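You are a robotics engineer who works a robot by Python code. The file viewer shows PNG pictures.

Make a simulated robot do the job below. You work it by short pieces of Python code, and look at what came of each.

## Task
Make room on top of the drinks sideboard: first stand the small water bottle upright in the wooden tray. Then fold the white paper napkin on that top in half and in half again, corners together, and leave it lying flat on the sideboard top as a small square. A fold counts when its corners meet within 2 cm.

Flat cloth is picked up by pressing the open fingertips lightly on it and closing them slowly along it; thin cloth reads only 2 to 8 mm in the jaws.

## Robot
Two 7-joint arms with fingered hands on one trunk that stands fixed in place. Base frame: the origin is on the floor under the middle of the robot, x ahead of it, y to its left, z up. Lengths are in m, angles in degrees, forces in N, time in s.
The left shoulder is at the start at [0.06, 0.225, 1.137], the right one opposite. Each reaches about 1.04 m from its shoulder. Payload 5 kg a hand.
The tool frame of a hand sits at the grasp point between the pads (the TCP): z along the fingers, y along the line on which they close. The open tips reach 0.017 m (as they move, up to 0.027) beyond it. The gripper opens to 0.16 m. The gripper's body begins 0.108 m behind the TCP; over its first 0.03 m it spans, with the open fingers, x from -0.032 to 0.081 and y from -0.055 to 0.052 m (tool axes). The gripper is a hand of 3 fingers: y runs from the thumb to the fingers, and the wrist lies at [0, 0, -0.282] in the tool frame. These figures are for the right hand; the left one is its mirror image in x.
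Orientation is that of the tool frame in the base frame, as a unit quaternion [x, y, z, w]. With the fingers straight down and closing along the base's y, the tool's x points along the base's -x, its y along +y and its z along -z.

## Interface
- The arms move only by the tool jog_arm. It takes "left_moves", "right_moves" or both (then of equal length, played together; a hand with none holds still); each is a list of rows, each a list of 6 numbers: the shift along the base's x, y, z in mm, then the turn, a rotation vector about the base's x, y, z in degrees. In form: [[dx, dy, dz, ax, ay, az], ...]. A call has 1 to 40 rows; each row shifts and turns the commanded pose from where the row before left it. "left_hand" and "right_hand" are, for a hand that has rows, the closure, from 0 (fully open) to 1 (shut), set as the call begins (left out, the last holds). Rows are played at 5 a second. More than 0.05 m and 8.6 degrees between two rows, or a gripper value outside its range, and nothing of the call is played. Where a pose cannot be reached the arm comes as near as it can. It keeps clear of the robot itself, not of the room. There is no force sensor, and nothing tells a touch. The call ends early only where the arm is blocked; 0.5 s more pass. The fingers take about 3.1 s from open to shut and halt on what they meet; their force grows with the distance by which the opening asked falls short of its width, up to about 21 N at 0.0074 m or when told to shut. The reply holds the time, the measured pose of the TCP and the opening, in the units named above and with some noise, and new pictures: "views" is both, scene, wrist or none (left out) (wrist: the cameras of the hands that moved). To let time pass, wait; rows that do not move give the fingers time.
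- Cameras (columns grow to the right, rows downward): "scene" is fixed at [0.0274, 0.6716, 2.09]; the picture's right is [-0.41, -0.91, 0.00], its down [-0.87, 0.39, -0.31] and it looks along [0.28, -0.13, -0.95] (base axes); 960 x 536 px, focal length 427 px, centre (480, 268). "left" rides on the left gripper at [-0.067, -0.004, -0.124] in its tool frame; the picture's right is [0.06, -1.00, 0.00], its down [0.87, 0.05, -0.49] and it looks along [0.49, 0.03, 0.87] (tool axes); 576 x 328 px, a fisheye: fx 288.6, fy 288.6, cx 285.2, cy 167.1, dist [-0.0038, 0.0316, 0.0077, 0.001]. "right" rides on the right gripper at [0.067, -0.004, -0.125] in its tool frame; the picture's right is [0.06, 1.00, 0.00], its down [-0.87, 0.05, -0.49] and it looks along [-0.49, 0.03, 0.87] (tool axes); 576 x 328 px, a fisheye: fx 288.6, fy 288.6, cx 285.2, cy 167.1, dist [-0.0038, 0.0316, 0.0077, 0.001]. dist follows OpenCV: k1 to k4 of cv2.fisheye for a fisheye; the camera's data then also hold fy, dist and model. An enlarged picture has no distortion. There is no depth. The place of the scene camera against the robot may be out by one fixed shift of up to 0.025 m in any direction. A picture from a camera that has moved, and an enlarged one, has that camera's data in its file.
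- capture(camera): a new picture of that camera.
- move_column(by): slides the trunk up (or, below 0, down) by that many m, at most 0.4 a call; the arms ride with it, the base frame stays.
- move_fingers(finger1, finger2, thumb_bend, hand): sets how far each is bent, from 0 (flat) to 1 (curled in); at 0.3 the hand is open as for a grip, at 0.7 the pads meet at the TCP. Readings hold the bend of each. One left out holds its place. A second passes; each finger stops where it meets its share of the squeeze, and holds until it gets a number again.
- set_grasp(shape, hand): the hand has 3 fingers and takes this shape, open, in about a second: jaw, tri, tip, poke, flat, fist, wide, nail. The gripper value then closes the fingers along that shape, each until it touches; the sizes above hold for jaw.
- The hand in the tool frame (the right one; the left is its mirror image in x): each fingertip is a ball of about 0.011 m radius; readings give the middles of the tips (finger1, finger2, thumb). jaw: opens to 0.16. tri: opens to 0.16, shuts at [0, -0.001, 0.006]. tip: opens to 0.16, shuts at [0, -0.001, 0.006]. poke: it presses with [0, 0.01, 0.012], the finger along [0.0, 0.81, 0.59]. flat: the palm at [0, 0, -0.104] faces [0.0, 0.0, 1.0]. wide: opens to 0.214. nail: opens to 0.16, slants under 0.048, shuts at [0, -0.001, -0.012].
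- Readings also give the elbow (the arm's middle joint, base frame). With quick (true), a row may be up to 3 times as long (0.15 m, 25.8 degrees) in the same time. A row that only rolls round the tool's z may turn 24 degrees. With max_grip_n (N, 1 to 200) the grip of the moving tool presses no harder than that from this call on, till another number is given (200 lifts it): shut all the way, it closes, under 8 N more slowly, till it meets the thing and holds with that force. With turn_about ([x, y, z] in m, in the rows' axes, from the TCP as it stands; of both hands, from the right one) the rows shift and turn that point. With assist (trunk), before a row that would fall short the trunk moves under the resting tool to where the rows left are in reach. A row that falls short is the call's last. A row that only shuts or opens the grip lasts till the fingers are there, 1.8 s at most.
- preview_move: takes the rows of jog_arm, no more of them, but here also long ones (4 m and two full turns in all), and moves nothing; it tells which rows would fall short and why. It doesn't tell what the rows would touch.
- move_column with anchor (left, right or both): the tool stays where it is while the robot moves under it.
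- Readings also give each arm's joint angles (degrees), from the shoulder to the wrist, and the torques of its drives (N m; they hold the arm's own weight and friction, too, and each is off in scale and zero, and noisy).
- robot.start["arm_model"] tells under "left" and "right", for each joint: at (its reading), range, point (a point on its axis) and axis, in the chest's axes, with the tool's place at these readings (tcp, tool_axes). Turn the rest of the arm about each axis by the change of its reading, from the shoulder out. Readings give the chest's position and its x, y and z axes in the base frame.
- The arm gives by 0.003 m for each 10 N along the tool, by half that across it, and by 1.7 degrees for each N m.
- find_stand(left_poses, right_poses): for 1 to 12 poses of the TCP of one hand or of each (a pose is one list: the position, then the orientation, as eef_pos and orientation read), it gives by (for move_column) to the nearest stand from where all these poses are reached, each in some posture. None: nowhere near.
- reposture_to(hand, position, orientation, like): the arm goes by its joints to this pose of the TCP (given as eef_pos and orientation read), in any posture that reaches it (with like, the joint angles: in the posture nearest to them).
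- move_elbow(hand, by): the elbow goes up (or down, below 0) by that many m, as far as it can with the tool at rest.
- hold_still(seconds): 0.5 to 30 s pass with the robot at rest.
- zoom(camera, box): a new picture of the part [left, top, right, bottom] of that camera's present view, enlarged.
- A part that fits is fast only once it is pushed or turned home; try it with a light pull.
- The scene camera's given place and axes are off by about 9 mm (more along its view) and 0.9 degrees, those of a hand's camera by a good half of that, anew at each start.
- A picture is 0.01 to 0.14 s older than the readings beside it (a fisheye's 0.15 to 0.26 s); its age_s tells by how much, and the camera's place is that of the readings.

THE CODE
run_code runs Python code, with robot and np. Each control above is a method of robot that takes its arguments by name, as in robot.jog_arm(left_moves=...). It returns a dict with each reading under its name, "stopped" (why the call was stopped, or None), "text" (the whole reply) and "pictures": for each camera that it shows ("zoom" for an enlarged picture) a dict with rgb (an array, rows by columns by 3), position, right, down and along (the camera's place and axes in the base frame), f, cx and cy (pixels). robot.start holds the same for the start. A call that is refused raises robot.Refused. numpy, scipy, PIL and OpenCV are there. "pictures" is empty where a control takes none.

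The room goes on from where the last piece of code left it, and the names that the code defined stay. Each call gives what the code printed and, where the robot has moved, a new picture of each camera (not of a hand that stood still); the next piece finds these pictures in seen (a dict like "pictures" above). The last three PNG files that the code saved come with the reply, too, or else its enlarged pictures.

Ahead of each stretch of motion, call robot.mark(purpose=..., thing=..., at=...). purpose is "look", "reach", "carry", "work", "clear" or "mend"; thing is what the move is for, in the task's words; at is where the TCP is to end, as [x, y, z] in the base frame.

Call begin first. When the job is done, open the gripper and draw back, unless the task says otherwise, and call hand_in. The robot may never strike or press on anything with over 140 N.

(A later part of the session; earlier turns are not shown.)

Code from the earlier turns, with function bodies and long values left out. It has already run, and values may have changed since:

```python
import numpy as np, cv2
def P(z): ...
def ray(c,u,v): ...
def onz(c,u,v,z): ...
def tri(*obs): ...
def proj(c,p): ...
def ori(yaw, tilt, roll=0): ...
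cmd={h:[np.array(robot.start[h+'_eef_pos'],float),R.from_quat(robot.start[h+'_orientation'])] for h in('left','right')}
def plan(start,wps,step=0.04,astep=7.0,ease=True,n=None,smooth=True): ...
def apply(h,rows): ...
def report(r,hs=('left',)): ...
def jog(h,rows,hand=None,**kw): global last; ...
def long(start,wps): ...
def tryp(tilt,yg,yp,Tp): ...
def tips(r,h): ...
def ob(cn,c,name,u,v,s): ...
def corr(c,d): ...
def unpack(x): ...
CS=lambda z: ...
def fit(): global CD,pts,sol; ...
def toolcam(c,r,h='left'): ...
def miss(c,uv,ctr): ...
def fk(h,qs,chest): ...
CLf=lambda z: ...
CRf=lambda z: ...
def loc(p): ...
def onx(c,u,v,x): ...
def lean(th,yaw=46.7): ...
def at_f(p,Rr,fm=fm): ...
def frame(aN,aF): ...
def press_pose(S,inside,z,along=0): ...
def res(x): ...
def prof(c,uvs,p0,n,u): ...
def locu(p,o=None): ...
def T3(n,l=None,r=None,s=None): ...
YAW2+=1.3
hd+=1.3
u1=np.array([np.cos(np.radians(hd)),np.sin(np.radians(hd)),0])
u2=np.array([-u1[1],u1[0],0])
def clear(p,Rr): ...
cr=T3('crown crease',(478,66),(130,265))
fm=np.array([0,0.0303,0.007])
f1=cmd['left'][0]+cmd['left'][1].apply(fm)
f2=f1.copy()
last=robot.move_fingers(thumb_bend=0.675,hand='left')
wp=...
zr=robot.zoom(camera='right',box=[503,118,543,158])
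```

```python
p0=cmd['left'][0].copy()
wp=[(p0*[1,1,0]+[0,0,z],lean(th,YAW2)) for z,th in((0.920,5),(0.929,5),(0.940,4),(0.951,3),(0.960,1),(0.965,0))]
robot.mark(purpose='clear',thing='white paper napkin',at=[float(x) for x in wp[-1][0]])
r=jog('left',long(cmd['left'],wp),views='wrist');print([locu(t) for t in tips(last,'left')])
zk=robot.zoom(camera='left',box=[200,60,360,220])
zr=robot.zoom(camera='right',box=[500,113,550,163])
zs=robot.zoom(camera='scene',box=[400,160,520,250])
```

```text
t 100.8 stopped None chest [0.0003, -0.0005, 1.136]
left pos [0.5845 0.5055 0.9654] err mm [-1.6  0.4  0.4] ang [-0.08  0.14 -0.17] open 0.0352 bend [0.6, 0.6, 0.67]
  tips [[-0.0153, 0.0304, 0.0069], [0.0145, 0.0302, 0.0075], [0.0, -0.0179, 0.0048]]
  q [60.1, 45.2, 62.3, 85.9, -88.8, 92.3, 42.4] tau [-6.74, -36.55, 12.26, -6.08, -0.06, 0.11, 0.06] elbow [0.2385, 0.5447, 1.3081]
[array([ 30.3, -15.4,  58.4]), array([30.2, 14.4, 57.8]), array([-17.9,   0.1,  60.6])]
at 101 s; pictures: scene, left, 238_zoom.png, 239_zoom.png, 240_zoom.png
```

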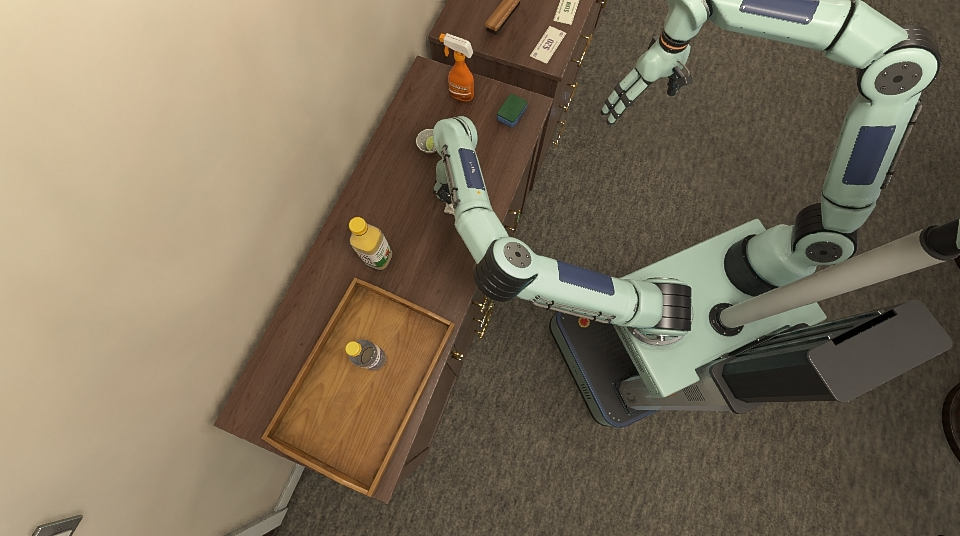

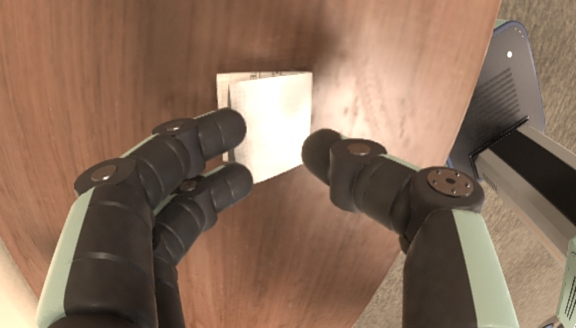

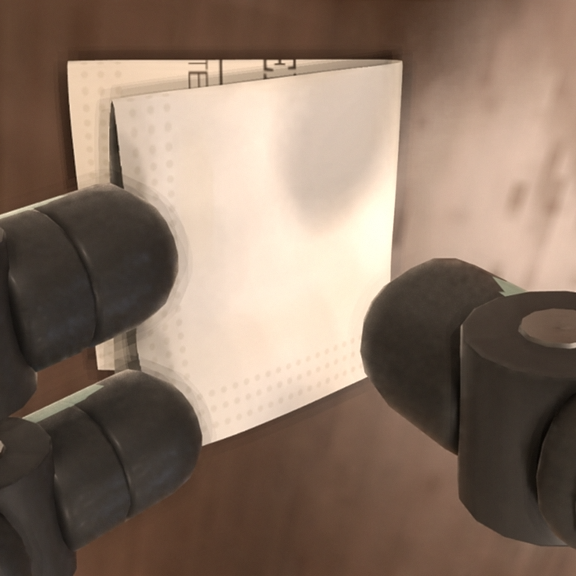

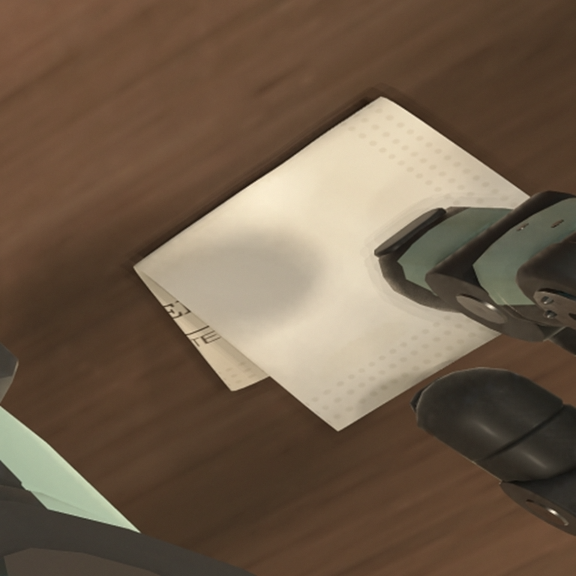

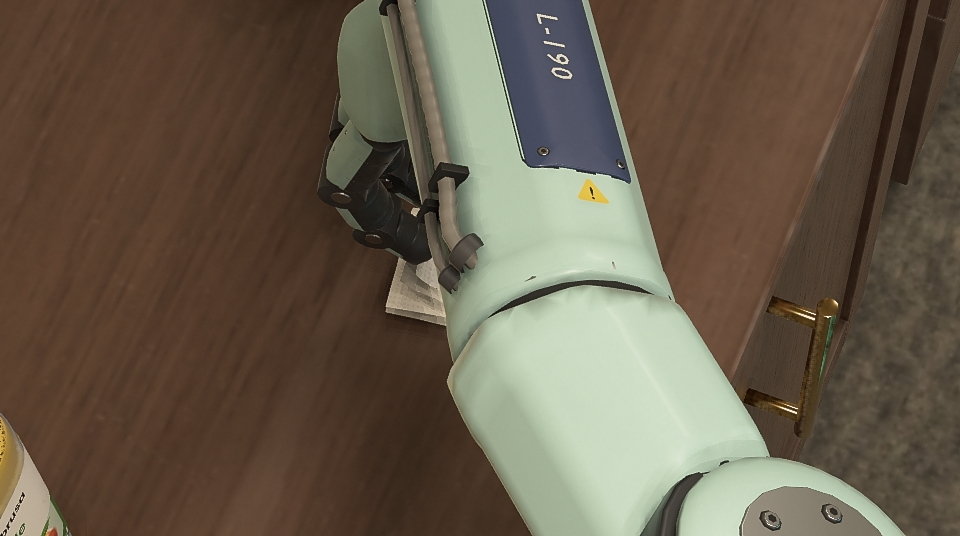

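```python
c1=T3('crown crease',(403,60),(133,267));el=T3('end low',(67,61),(232,391));eu=T3('end up',(114,99),(338,432))
c2=onz(CRf(zr),381,96,0.902);print('crown open',locu(c2),'gap',np.linalg.norm(el-eu))
print('upper',prof(CRf(zr),[(133,267),(160,288),(200,320),(245,357),(290,393),(338,432)],c1,u2,u1).tolist())
print('lower',prof(CRf(zr),[(133,267),(150,292),(175,322),(203,356),(232,391)],c1,u2,u1).tolist())
```

```text
crown crease [0.6016 0.4757 0.9038] [-16.3 -30.3   3.8] [0.0005, 0.0005]
end low [0.6375 0.526  0.9029] [ 45.4 -34.2   2.9] [0.0007, 0.0007]
end up [0.6302 0.5113 0.9451] [ 29.1 -35.7  45.1] [0.0007, 0.0007]
crown open [-7.3 33.3  2. ] gap 0.045279355119082716
upper [[1.7, 2.2], [10.4, 5.4], [24.1, 9.7], [40.5, 14.0], [56.0, 18.9], [73.2, 23.8]]
lower [[1.7, 2.2], [18.2, -2.7], [36.8, -6.0], [58.9, -10.0], [82.5, -14.3]]
at 101 s; pictures: none, as the robot has not moved
```

```python
def setframe(c1,el):
    global hd,u1,u2,YAW2
    d=el-c1;hd=np.degrees(np.arctan2(d[1],d[0]));YAW2=hd-90
    u1=np.array([np.cos(np.radians(hd)),np.sin(np.radians(hd)),0]);u2=np.array([-u1[1],u1[0],0])
setframe(c1,el);print(hd)
def crease_press(along,inside,zf,hold=5,th=-3):
    f=c1*[1,1,0]+along*u2+inside*u1
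    Rr=lean(th,YAW2)
    w=[at_f(f+0.002*u1+[0,0,0.946],Rr,fm),at_f(f+[0,0,0.921],Rr,fm)]
    robot.mark(purpose='work',thing='white paper napkin',at=[float(x) for x in at_f(f+[0,0,zf],Rr,fm)[0]])
    rows=plan(cmd['left'],w,step=0.014);dz=(zf-0.921)*1000
    return jog('left',rows+[[0,0,dz/4,0,0,0]]*4+[[0]*6]*hold,views='wrist')
r=crease_press(0.021,0.0035,0.9015)
print([locu(t,c1) for t in tips(last,'left')])
zk=robot.zoom(camera='left',box=[130,60,310,240])
zr=robot.zoom(camera='right',box=[500,113,550,163])
```

```text
54.483878181242304
t 104.0 stopped None chest [-0.0006, -0.0005, 1.1375]
left pos [0.5693 0.468  0.9182] err mm [0.1 1.6 8.1] ang [ 1.17 -0.84  0.35] open 0.0338 bend [0.61, 0.61, 0.67]
  tips [[-0.0157, 0.0292, 0.0043], [0.0154, 0.0294, 0.0052], [0.0, -0.0179, 0.0048]]
  q [61.5, 48.7, 63.2, 93.3, -91.1, 88.1, 48.0] tau [-5.25, -21.68, 6.57, 0.71, 1.37, 0.19, -0.05] elbow [0.2414, 0.5536, 1.2857]
[array([ 4.1,  6.3, 13.1]), array([ 4.1, 37.4, 12.2]), array([-43.1,  21.7,  13.9])]
at 104 s; pictures: scene, left, 243_zoom.png, 244_zoom.png
```

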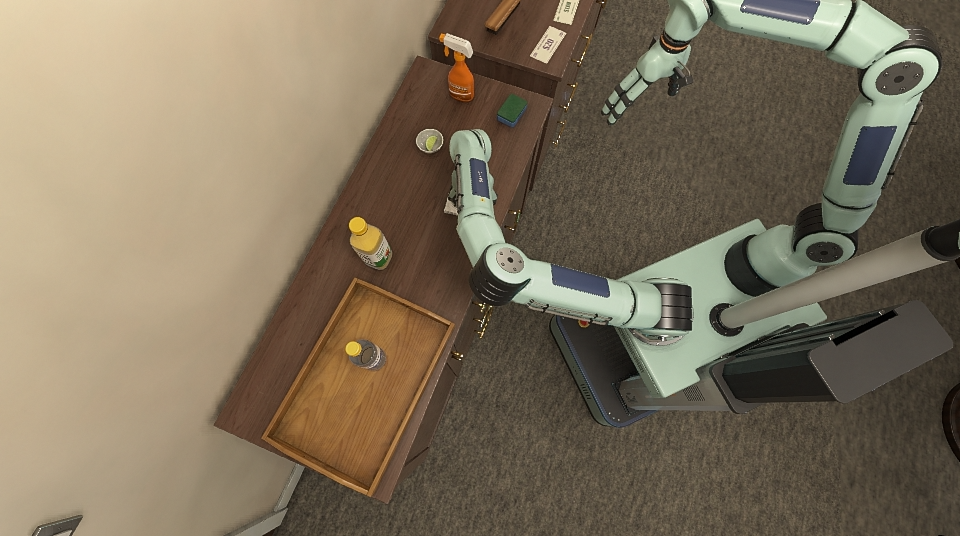

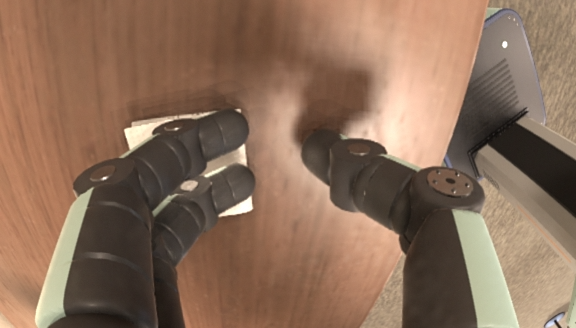

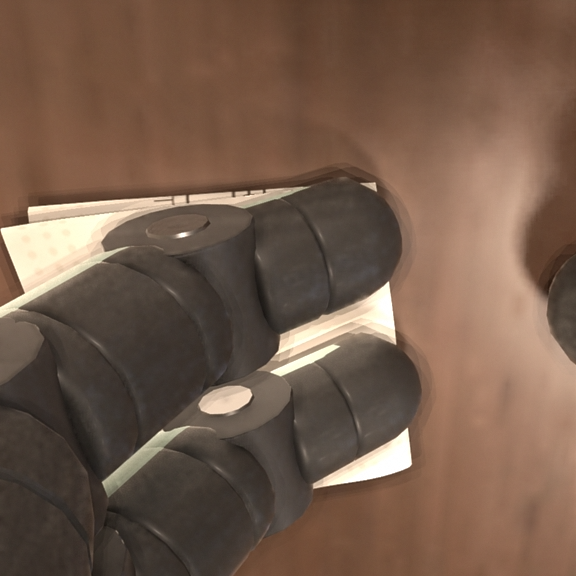

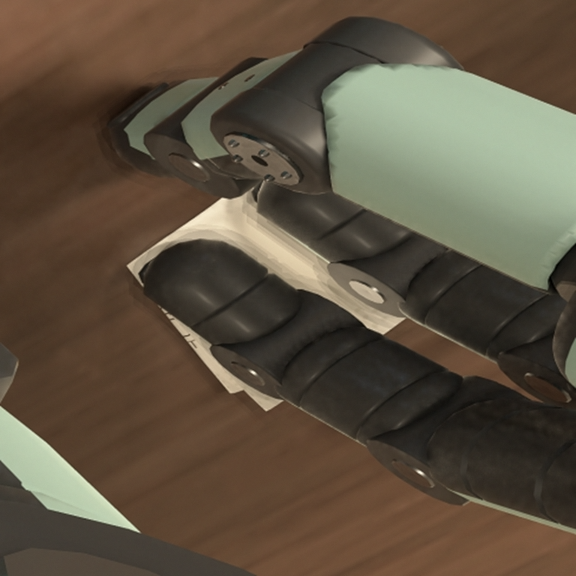

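```python
f=c1*[1,1,0]+0.040*u2+0.002*u1;Rr=lean(-3,YAW2)
p0=cmd['left'][0].copy()
w=[(p0+[0,0,0.022],Rr),at_f(f+[0,0,0.950],Rr,fm)]
robot.mark(purpose='reach',thing='white paper napkin',at=[float(x) for x in w[-1][0]])
r=jog('left',plan(cmd['left'],w,step=0.014),views='wrist');print([locu(t,c1) for t in tips(last,'left')])
zk=robot.zoom(camera='left',box=[130,30,310,210])
zr=robot.zoom(camera='right',box=[500,113,550,163])
```

```text
t 105.6 stopped None chest [0.0008, 0.0011, 1.137]
left pos [0.5524 0.4765 0.9595] err mm [-0.4  0.3  0.9] ang [-0.16 -0.08 -0.26] open 0.0353 bend [0.6, 0.6, 0.67]
  tips [[-0.0147, 0.0296, 0.0075], [0.0154, 0.0302, 0.0061], [0.0, -0.0179, 0.0048]]
  q [64.6, 44.3, 66.1, 93.6, -87.1, 91.2, 42.9] tau [-6.13, -34.6, 12.71, -5.54, 0.14, 0.24, 0.0] elbow [0.2165, 0.5517, 1.3096]
[array([ 1.2, 25.7, 50.5]), array([ 2. , 55.8, 51.7]), array([-46.1,  40.6,  55.7])]
at 106 s; pictures: scene, left, 247_zoom.png, 248_zoom.png
```

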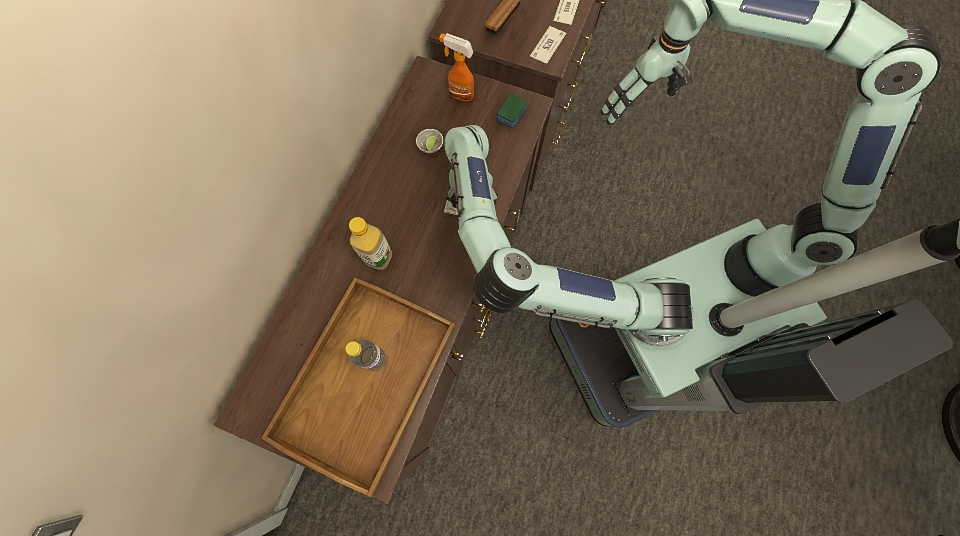

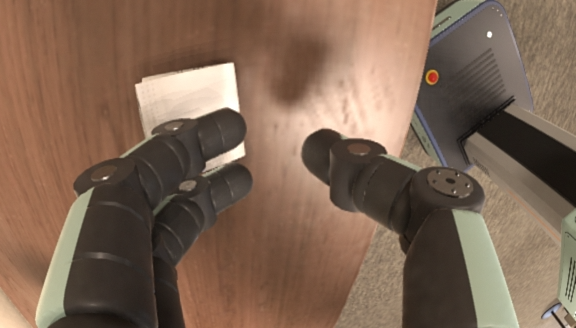

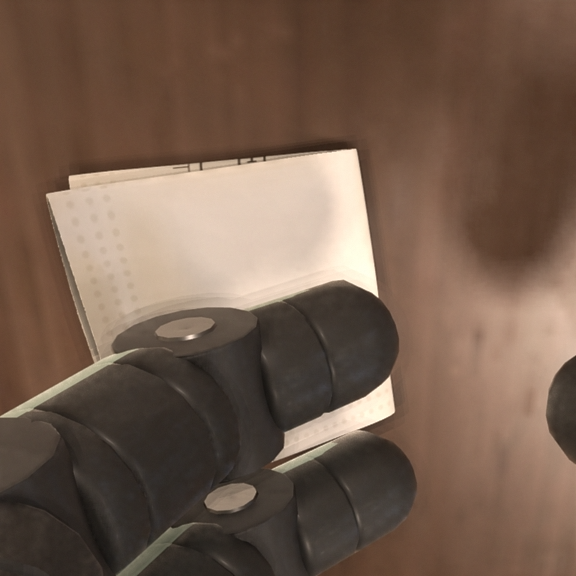

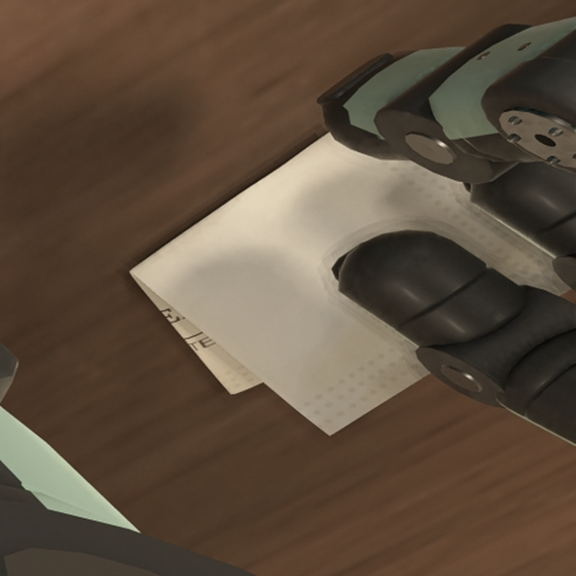

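```python
c1=T3('crown crease',(357,148),(129,272));el=T3('end low',(69,175),(230,394));eu=T3('end up',(46,194),(330,435))
print('gap',np.linalg.norm(el-eu));setframe(c1,el);print(hd)
print('crown open',[locu(onz(CLf(zk),395,413,z),c1) for z in (0.902,0.905,0.908)])
zr2=robot.zoom(camera='right',box=[508,132,534,158])
zl2=robot.zoom(camera='left',box=[130,50,250,170])
zs=robot.zoom(camera='scene',box=[425,185,485,225])
```

```text
crown crease [0.602  0.4771 0.9   ] [ 29.3 -40.    0. ] [0.0012, 0.0012]
end low [0.6386 0.5309 0.8965] [ 94.4 -38.6  -3.5] [0.0012, 0.0012]
end up [0.6326 0.518  0.9363] [ 80.4 -41.2  36.3] [0.0013, 0.0013]
gap 0.042266416928810085
55.77264764822074
crown open [array([ 1.3, 65.4,  2. ]), array([ 0.8, 64. ,  5. ]), array([ 0.4, 62.5,  8. ])]
at 106 s; pictures: 250_zoom.png, 251_zoom.png, 252_zoom.png
```

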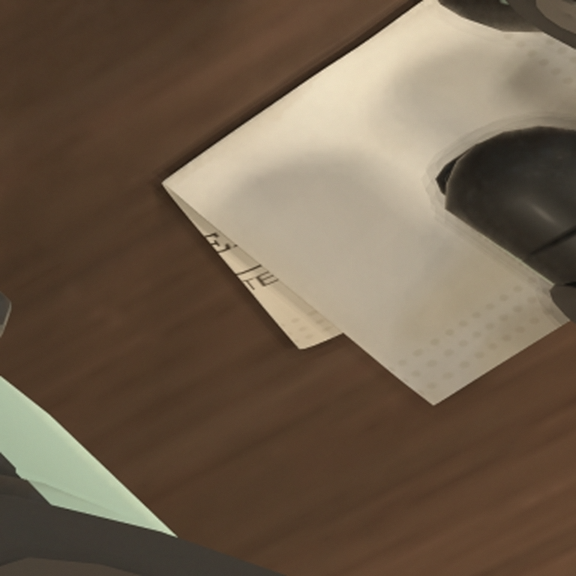

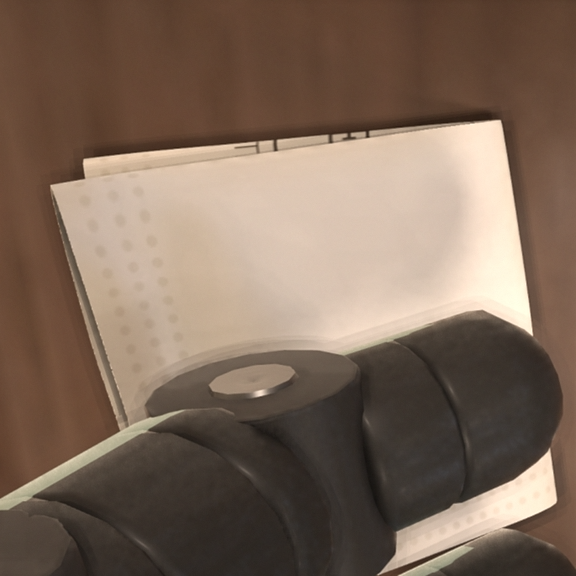

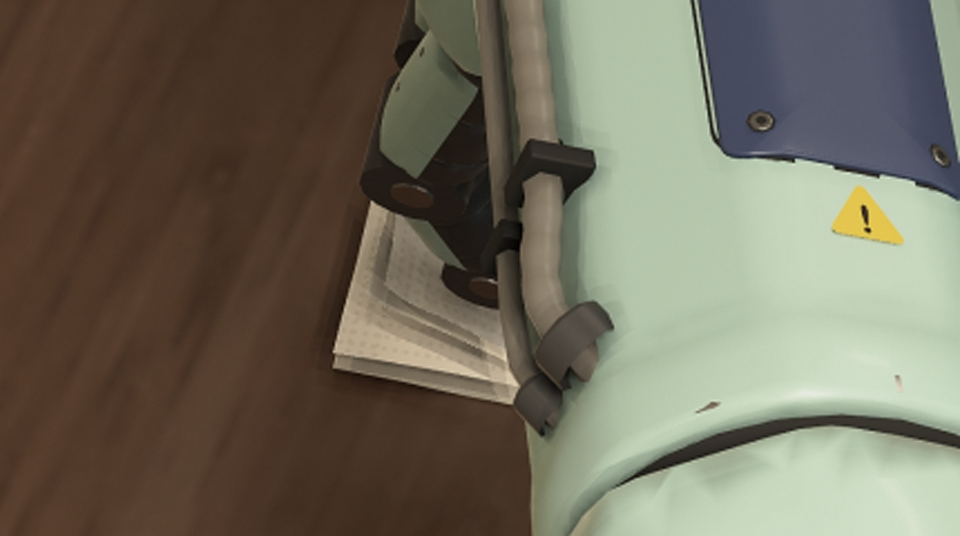

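```python
r=crease_press(0.042,0.0030,0.9025,hold=2)
print([locu(t,c1) for t in tips(last,'left')])
last=robot.hold_still(seconds=20);report(last)
zk=robot.zoom(camera='left',box=[130,30,310,210])
zr=robot.zoom(camera='right',box=[500,113,550,163])
```

```text
t 107.8 stopped None chest [-0.0002, 0.0001, 1.1359]
left pos [0.5532 0.4795 0.9189] err mm [1.1 1.  7.8] ang [ 0.86 -0.71 -0.1 ] open 0.0335 bend [0.62, 0.61, 0.67]
  tips [[-0.0153, 0.028, 0.0053], [0.0153, 0.0291, 0.0046], [0.0, -0.0179, 0.0048]]
  q [64.7, 47.5, 64.2, 95.1, -89.9, 87.1, 47.9] tau [-4.55, -22.65, 6.61, 0.38, 0.99, 0.0, -0.01] elbow [0.2233, 0.5618, 1.2876]
[array([ 2.3, 26.3, 12.7]), array([ 3.5, 56.9, 13.3]), array([-43.5,  41.7,  14.7])]
t 127.8 stopped None chest [-0.0003, 0.0002, 1.1358]
left pos [0.5532 0.4795 0.9189] err mm [1.1 1.  7.8] ang [ 0.97 -0.74  0.04] open 0.0335 bend [0.62, 0.61, 0.67]
  tips [[-0.0153, 0.028, 0.0053], [0.0153, 0.0291, 0.0046], [0.0, -0.0179, 0.0048]]
  q [64.7, 47.4, 64.2, 95.2, -89.9, 87.0, 48.0] tau [-5.16, -22.61, 7.17, -0.19, 1.09, 0.0, -0.07] elbow [0.2233, 0.5618, 1.2876]
at 128 s; pictures: scene, left, 255_zoom.png, 256_zoom.png
```

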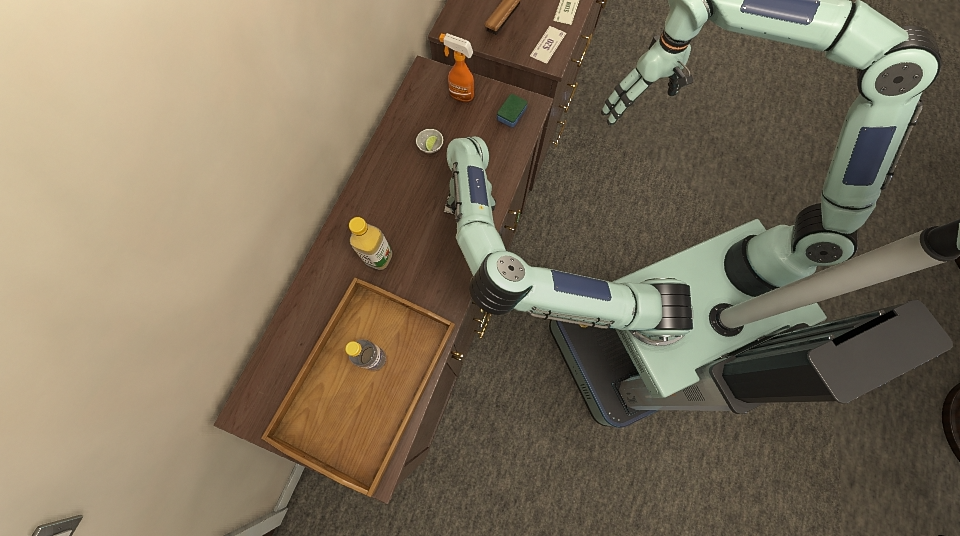

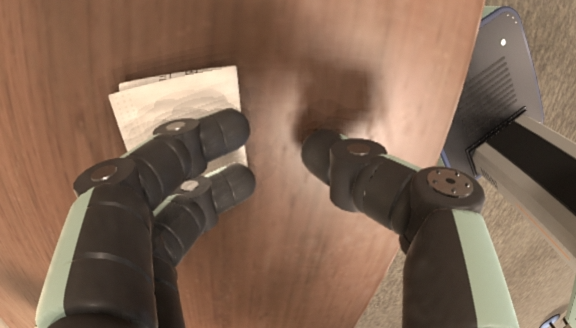

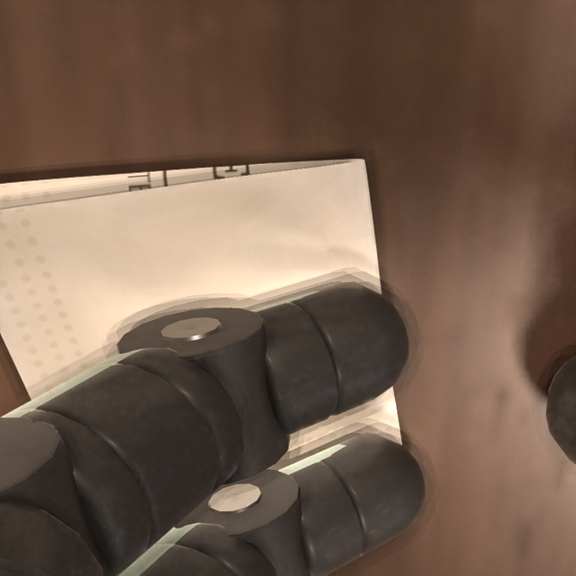

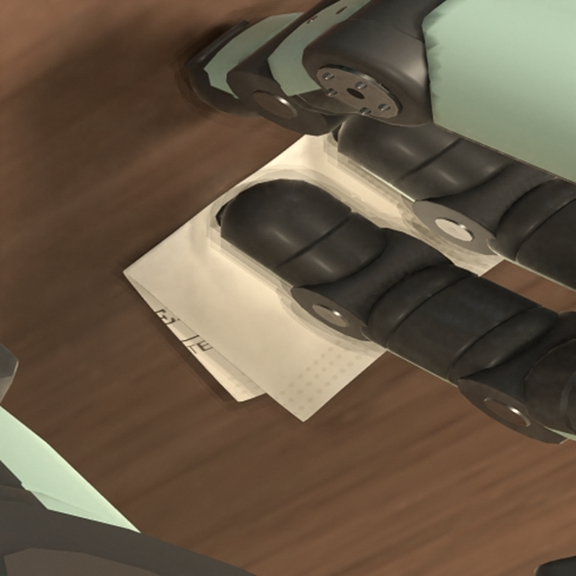

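```python
f=c1*[1,1,0]+0.031*u2+0.004*u1;Rr=lean(-3,YAW2)
p0=cmd['left'][0].copy()
w=[(p0+[0,0,0.022],Rr),at_f(f+[0,0,0.950],Rr,fm)]
robot.mark(purpose='clear',thing='white paper napkin',at=[float(x) for x in w[-1][0]])
r=jog('left',plan(cmd['left'],w,step=0.014),views='wrist');print([locu(t,c1) for t in tips(last,'left')])
zk=robot.zoom(camera='left',box=[130,30,310,210])
zr=robot.zoom(camera='right',box=[500,113,550,163])
```

```text
t 129.5 stopped None chest [-0.0001, 0.0005, 1.1369]
left pos [0.5624 0.4734 0.9591] err mm [0.6 0.3 0.5] ang [-0.13 -0.05 -0.1 ] open 0.0349 bend [0.6, 0.6, 0.67]
  tips [[-0.0145, 0.03, 0.0067], [0.0151, 0.0295, 0.0062], [0.0, -0.0179, 0.0048]]
  q [62.6, 45.0, 65.2, 91.7, -87.3, 92.0, 43.7] tau [-6.53, -34.92, 12.71, -5.81, 0.1, 0.16, 0.01] elbow [0.2249, 0.5495, 1.3073]
[array([ 4.2, 16.1, 50.8]), array([ 3.8, 45.7, 51.3]), array([-43.5,  30.7,  55.3])]
at 129 s; pictures: scene, left, 259_zoom.png, 260_zoom.png
```

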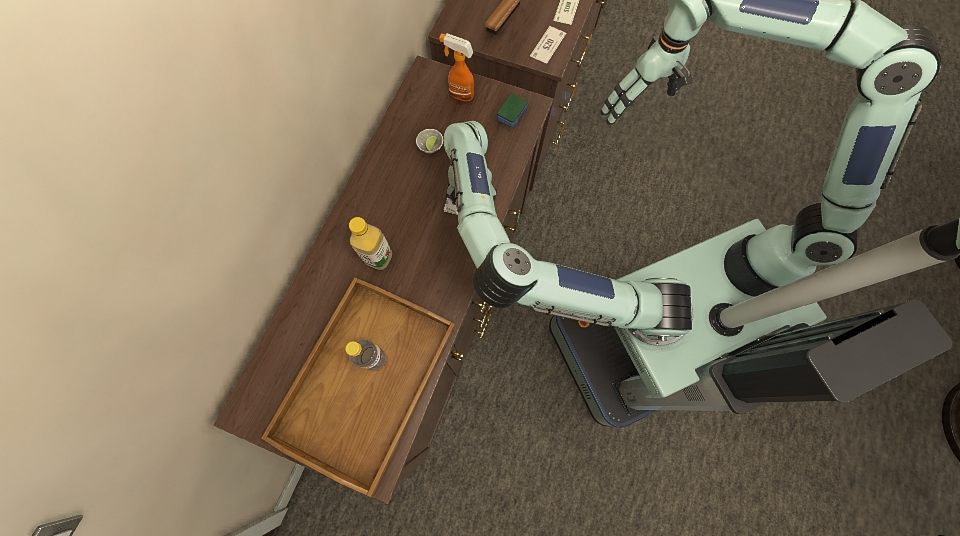

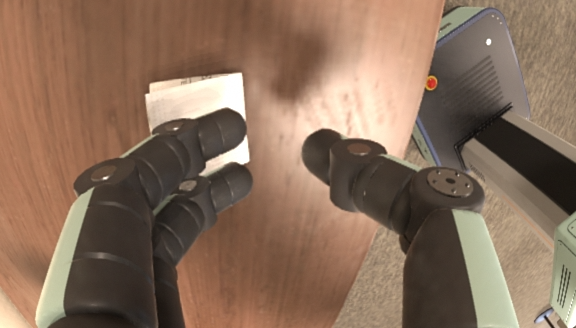

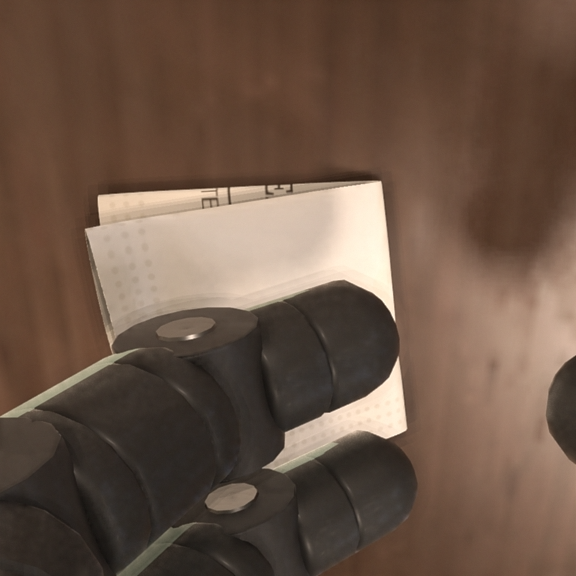

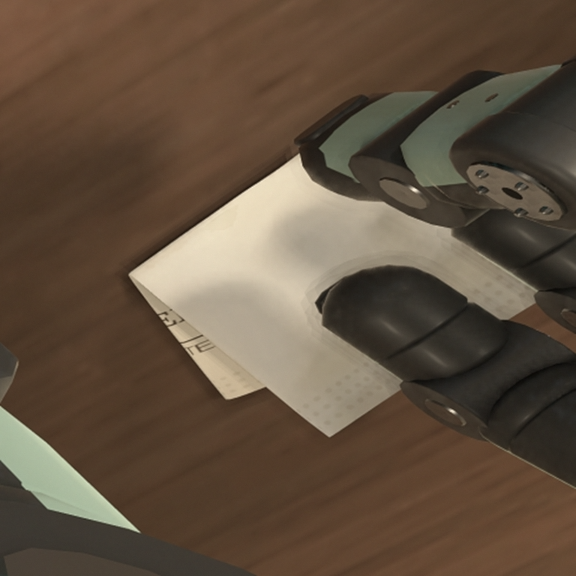

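```python
c1=T3('crown crease',(382,181),(128,274));el=T3('end low',(98,194),(225,400));eu=T3('end up',(85,228),(330,437))
print('gap',np.linalg.norm(el-eu));setframe(c1,el);print(hd,[locu(onz(CLf(zk),407,431,z),c1) for z in (0.902,)])
r=crease_press(0.0225,0.0105,0.9005,hold=4)
print([locu(t,c1) for t in tips(last,'left')])
zk=robot.zoom(camera='left',box=[130,60,310,240])
zr=robot.zoom(camera='right',box=[500,113,550,163])
```

```text
crown crease [0.6031 0.4752 0.9017] [ 24.4 -32.6   1.7] [0.0003, 0.0003]
end low [0.6395 0.525  0.9012] [ 86.  -34.7   1.2] [0.0006, 0.0006]
end up [0.6325 0.5134 0.9403] [ 72.5 -35.5  40.3] [0.0004, 0.0004]
gap 0.04138079264586413
53.83604575438022 [array([ 0.1, 62.4,  2. ])]
t 132.2 stopped None chest [-0.0007, -0.0008, 1.1365]
left pos [0.5743 0.4752 0.9183] err mm [0.8 2.4 9.2] ang [ 0.9  -0.91  0.06] open 0.0339 bend [0.61, 0.61, 0.67]
  tips [[-0.0155, 0.0296, 0.0054], [0.015, 0.029, 0.0047], [0.0, -0.0179, 0.0048]]
  q [61.1, 49.0, 62.7, 91.4, -90.6, 88.4, 45.3] tau [-4.74, -22.07, 6.01, 1.07, 1.34, 0.49, 0.0] elbow [0.2402, 0.553, 1.2823]
[array([12.4,  7.8, 12.1]), array([11.8, 38.3, 12.7]), array([-35. ,  23.2,  14. ])]
at 132 s; pictures: scene, left, 263_zoom.png, 264_zoom.png
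```

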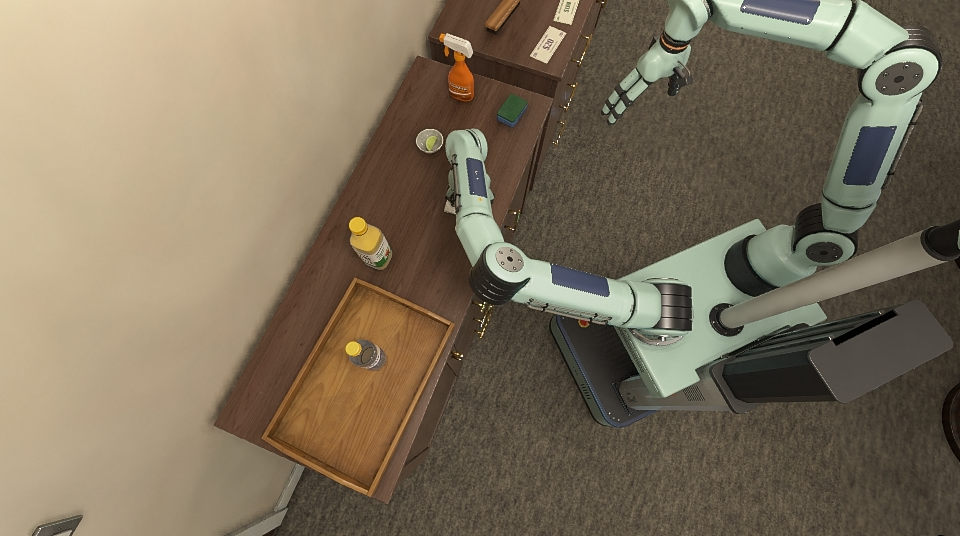

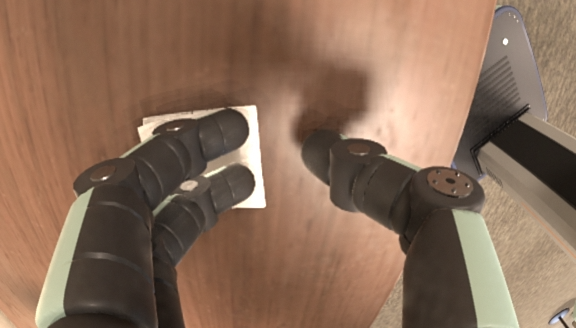

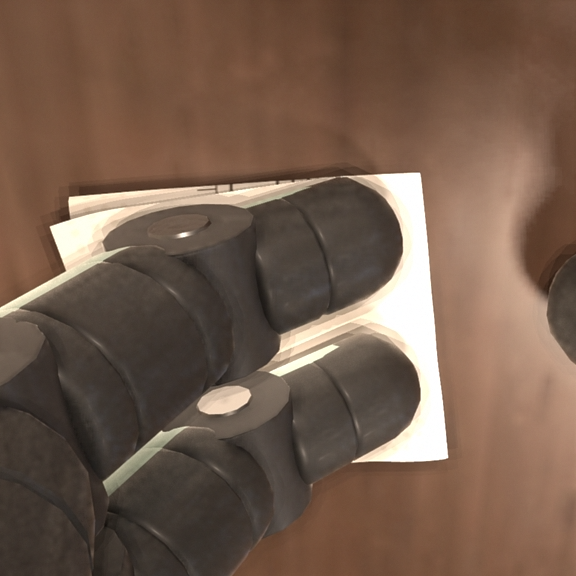

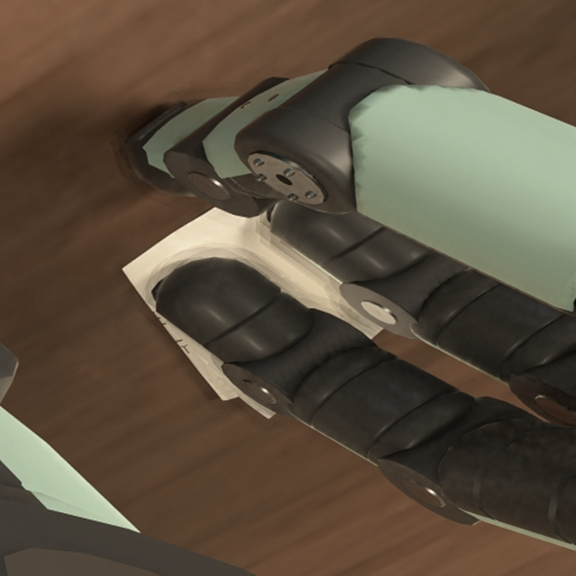

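```python
def lift_look(along,inside=0.004):
    global zk,zr,r
    f=c1*[1,1,0]+along*u2+inside*u1;Rr=lean(-3,YAW2)
    p0=cmd['left'][0].copy()
    w=[(p0+[0,0,0.022],Rr),at_f(f+[0,0,0.951],Rr,fm)]
    robot.mark(purpose='clear',thing='white paper napkin',at=[float(x) for x in w[-1][0]])
    r=jog('left',plan(cmd['left'],w,step=0.014),views='wrist');print([locu(t,c1) for t in tips(last,'left')])
    zk=robot.zoom(camera='left',box=[130,30,310,210])
    zr=robot.zoom(camera='right',box=[500,113,550,163])
lift_look(0.038,0.006)
```

```text
t 133.9 stopped None chest [0.0005, -0.0007, 1.1367]
left pos [0.5591 0.4796 0.9614] err mm [0.8 1.3 1.8] ang [-0.2  -0.19 -0.08] open 0.0351 bend [0.6, 0.6, 0.67]
  tips [[-0.0152, 0.0291, 0.0077], [0.0151, 0.0305, 0.0058], [0.0, -0.0179, 0.0048]]
  q [63.3, 44.6, 65.2, 91.6, -87.0, 92.0, 41.1] tau [-6.5, -34.36, 12.43, -5.88, 0.08, 0.24, -0.02] elbow [0.2238, 0.5525, 1.3142]
[array([ 6.2, 22.8, 52.2]), array([ 7.8, 53.1, 53.9]), array([-40.5,  38.1,  57.6])]
at 134 s; pictures: scene, left, 267_zoom.png, 268_zoom.png
```

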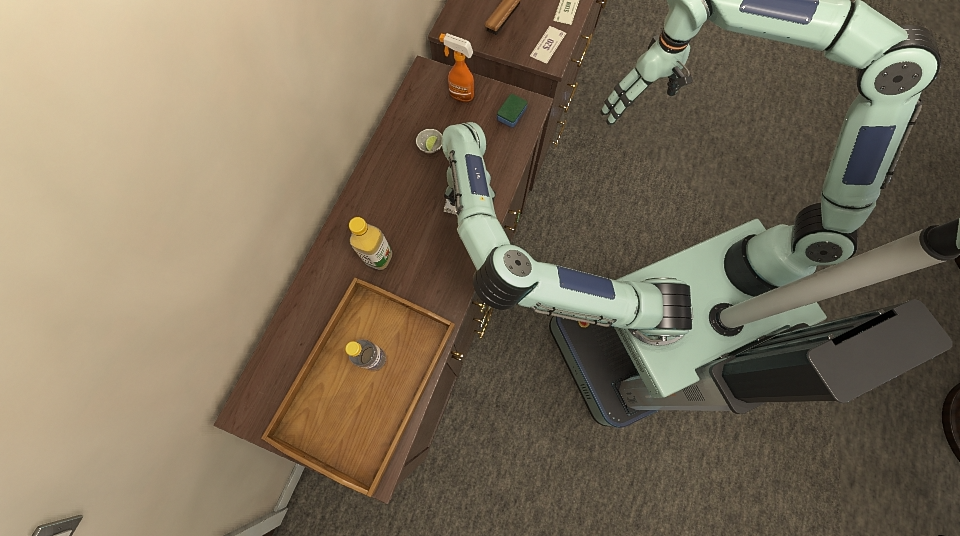

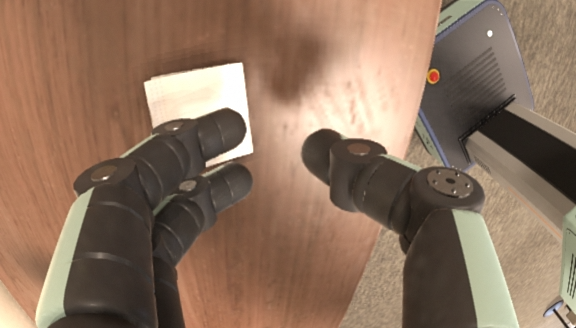

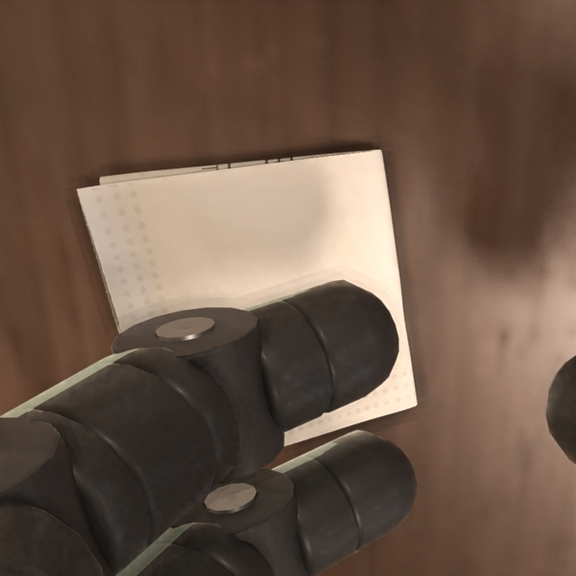

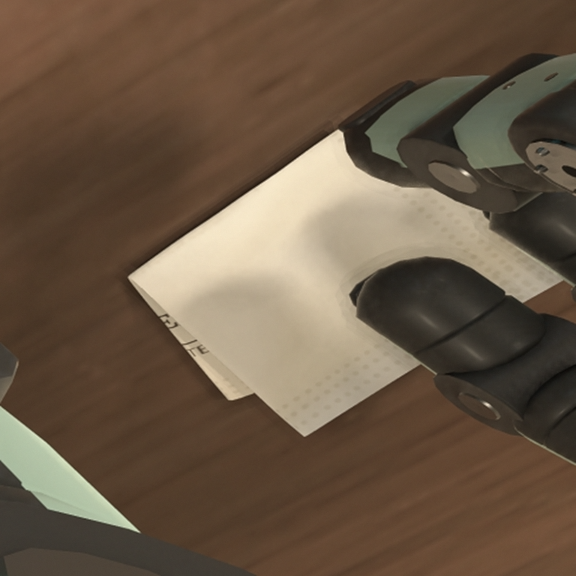

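```python
c1=T3('crown crease',(382,149),(128,277));el=T3('end low',(99,177),(228,401));eu=T3('end up',(77,189),(304,437))
print('gap',np.linalg.norm(el-eu));setframe(c1,el);print(hd,[locu(onz(CLf(zk),417,406,z),c1) for z in (0.902,)])
r=crease_press(0.0385,0.0095,0.9005,hold=4)
print([locu(t,c1) for t in tips(last,'left')])
zrp=robot.zoom(camera='right',box=[500,113,550,163])
lift_look(0.031,0.006)
```

```text
crown crease [0.6053 0.4761 0.9029] [ 24.4 -39.4   2.9] [0.0002, 0.0002]
end low [0.6411 0.5267 0.9022] [ 86.4 -38.4   2.2] [0.0006, 0.0006]
end up [0.638  0.5183 0.9324] [ 77.8 -40.9  32.4] [0.0006, 0.0006]
gap 0.03149936507296615
54.720215948060776 [array([ 0.7, 63.1,  2. ])]
t 136.6 stopped None chest [-0.001, 0.0003, 1.1384]
left pos [0.5635 0.4849 0.9186] err mm [1.4 3.2 9.5] ang [ 0.81 -0.85  0.01] open 0.0334 bend [0.61, 0.61, 0.67]
  tips [[-0.0144, 0.0273, 0.0053], [0.0146, 0.0278, 0.0054], [0.0, -0.0179, 0.0048]]
  q [63.4, 48.2, 63.3, 93.0, -90.2, 87.5, 45.8] tau [-4.47, -22.01, 6.11, 0.84, 1.24, 0.39, 0.0] elbow [0.2305, 0.5588, 1.2897]
[array([10.2, 24.8, 12.5]), array([10.7, 53.8, 12.2]), array([-35. ,  39.2,  14.4])]
t 138.1 stopped None chest [-0.0002, 0.0024, 1.1365]
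left pos [0.5675 0.4756 0.9603] err mm [1.3 1.1 0.7] ang [-0.12  0.04 -0.14] open 0.035 bend [0.6, 0.6, 0.67]
  tips [[-0.015, 0.0293, 0.0074], [0.0149, 0.0304, 0.0058], [0.0, -0.0179, 0.0048]]
  q [61.6, 45.3, 64.4, 90.2, -87.2, 92.5, 41.8] tau [-6.71, -35.31, 12.5, -5.85, 0.16, 0.26, -0.02] elbow [0.2336, 0.5477, 1.3074]
[array([ 6.6, 15.5, 51.3]), array([ 7.8, 45.4, 52.8]), array([-40.4,  30.6,  56.5])]
at 138 s; pictures: scene, left, 271_zoom.png, 273_zoom.png, 274_zoom.png
```

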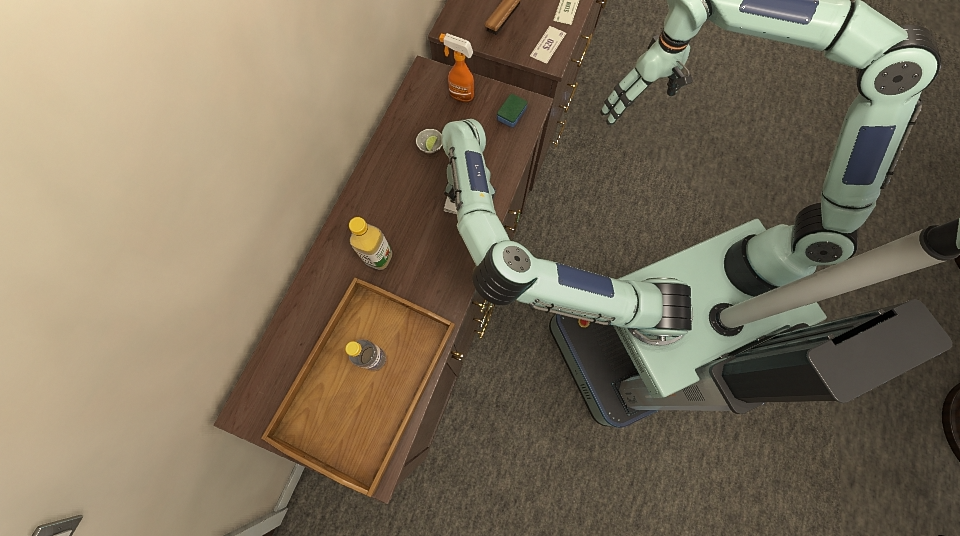

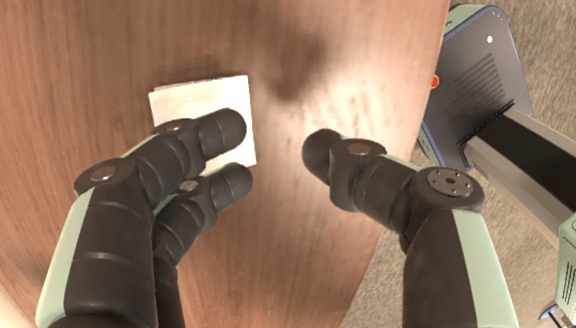

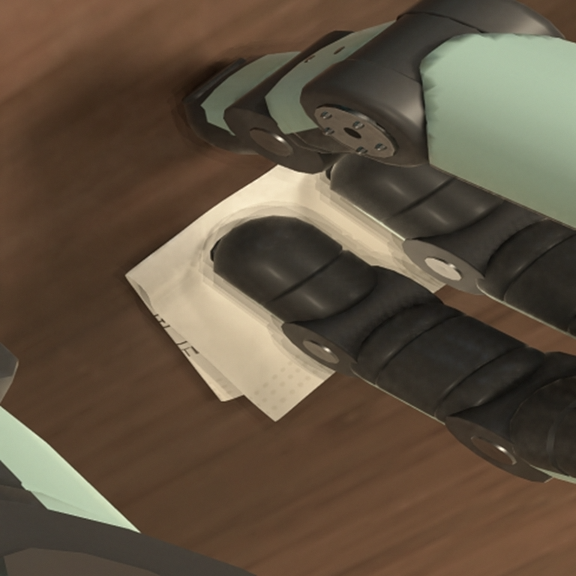

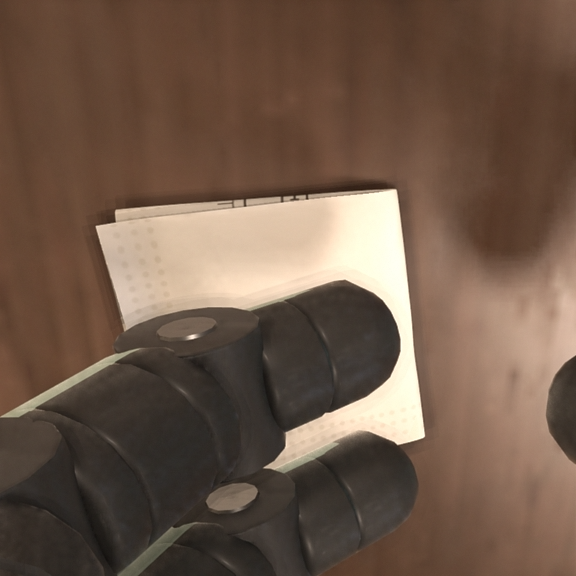

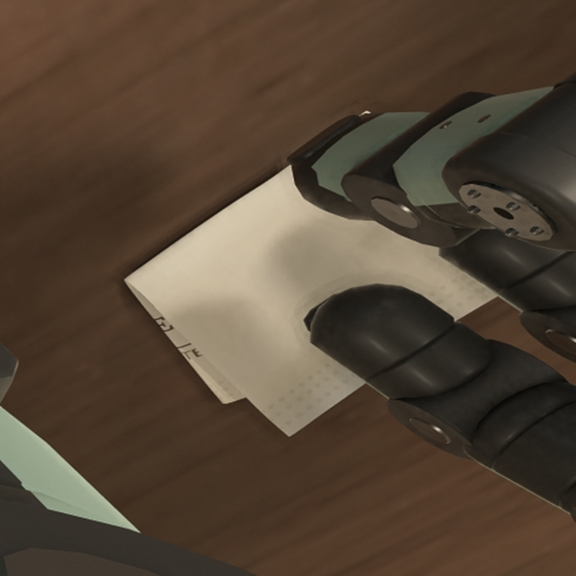

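```python
c1=T3('crown crease',(398,188),(123,280));el=T3('end low',(115,209),(224,404));eu=T3('end up',(96,227),(289,437))
print('gap',np.linalg.norm(el-eu));setframe(c1,el);print(hd,[locu(onz(CLf(zk),425,438,z),c1) for z in (0.902,)])
r=crease_press(0.0165,0.0085,0.9005,hold=4)
print([locu(t,c1) for t in tips(last,'left')])
zrp=robot.zoom(camera='right',box=[500,113,550,163])
lift_look(0.040,0.006)
```

```text
crown crease [0.6056 0.4755 0.9016] [ 21.9 -31.2   1.6] [0.0, 0.0]
end low [0.6424 0.5277 0.8999] [ 85.8 -31.1  -0.1] [0.0, 0.0]
end up [0.6401 0.5213 0.9257] [ 79.2 -32.9  25.7] [0.0003, 0.0003]
gap 0.02668126683649028
54.816896586415396 [array([ 1.3, 63.8,  2. ])]
t 140.8 stopped None chest [-0.0011, -0.001, 1.138]
left pos [0.5828 0.4701 0.9195] err mm [ 3.   2.6 10.4] ang [ 0.73 -0.71 -0.34] open 0.0332 bend [0.62, 0.62, 0.67]
  tips [[-0.0149, 0.0277, 0.0051], [0.0152, 0.0283, 0.0041], [0.0, -0.0179, 0.0048]]
  q [59.8, 49.5, 62.1, 90.2, -90.5, 88.8, 45.9] tau [-4.05, -24.52, 5.98, -0.41, 0.73, 0.47, 0.08] elbow [0.2498, 0.5516, 1.2821]
[array([ 9.9,  0.4, 13.5]), array([10.7, 30.5, 14.4]), array([-35.6,  15.6,  15.3])]
t 142.5 stopped None chest [-0.0002, -0.0003, 1.1386]
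left pos [0.5596 0.4793 0.9612] err mm [0.5 0.3 1.6] ang [-0.18 -0.18 -0.23] open 0.0349 bend [0.6, 0.6, 0.67]
  tips [[-0.0148, 0.0297, 0.0077], [0.015, 0.0303, 0.0067], [0.0, -0.0179, 0.0048]]
  q [63.3, 44.6, 65.1, 91.7, -86.9, 91.8, 42.0] tau [-6.5, -34.06, 12.96, -6.06, 0.18, 0.24, 0.0] elbow [0.2231, 0.5489, 1.3089]
[array([ 5.8, 24.8, 52. ]), array([ 6.6, 54.6, 52.8]), array([-41.5,  39.8,  57.4])]
at 143 s; pictures: scene, left, 277_zoom.png, 279_zoom.png, 280_zoom.png
```

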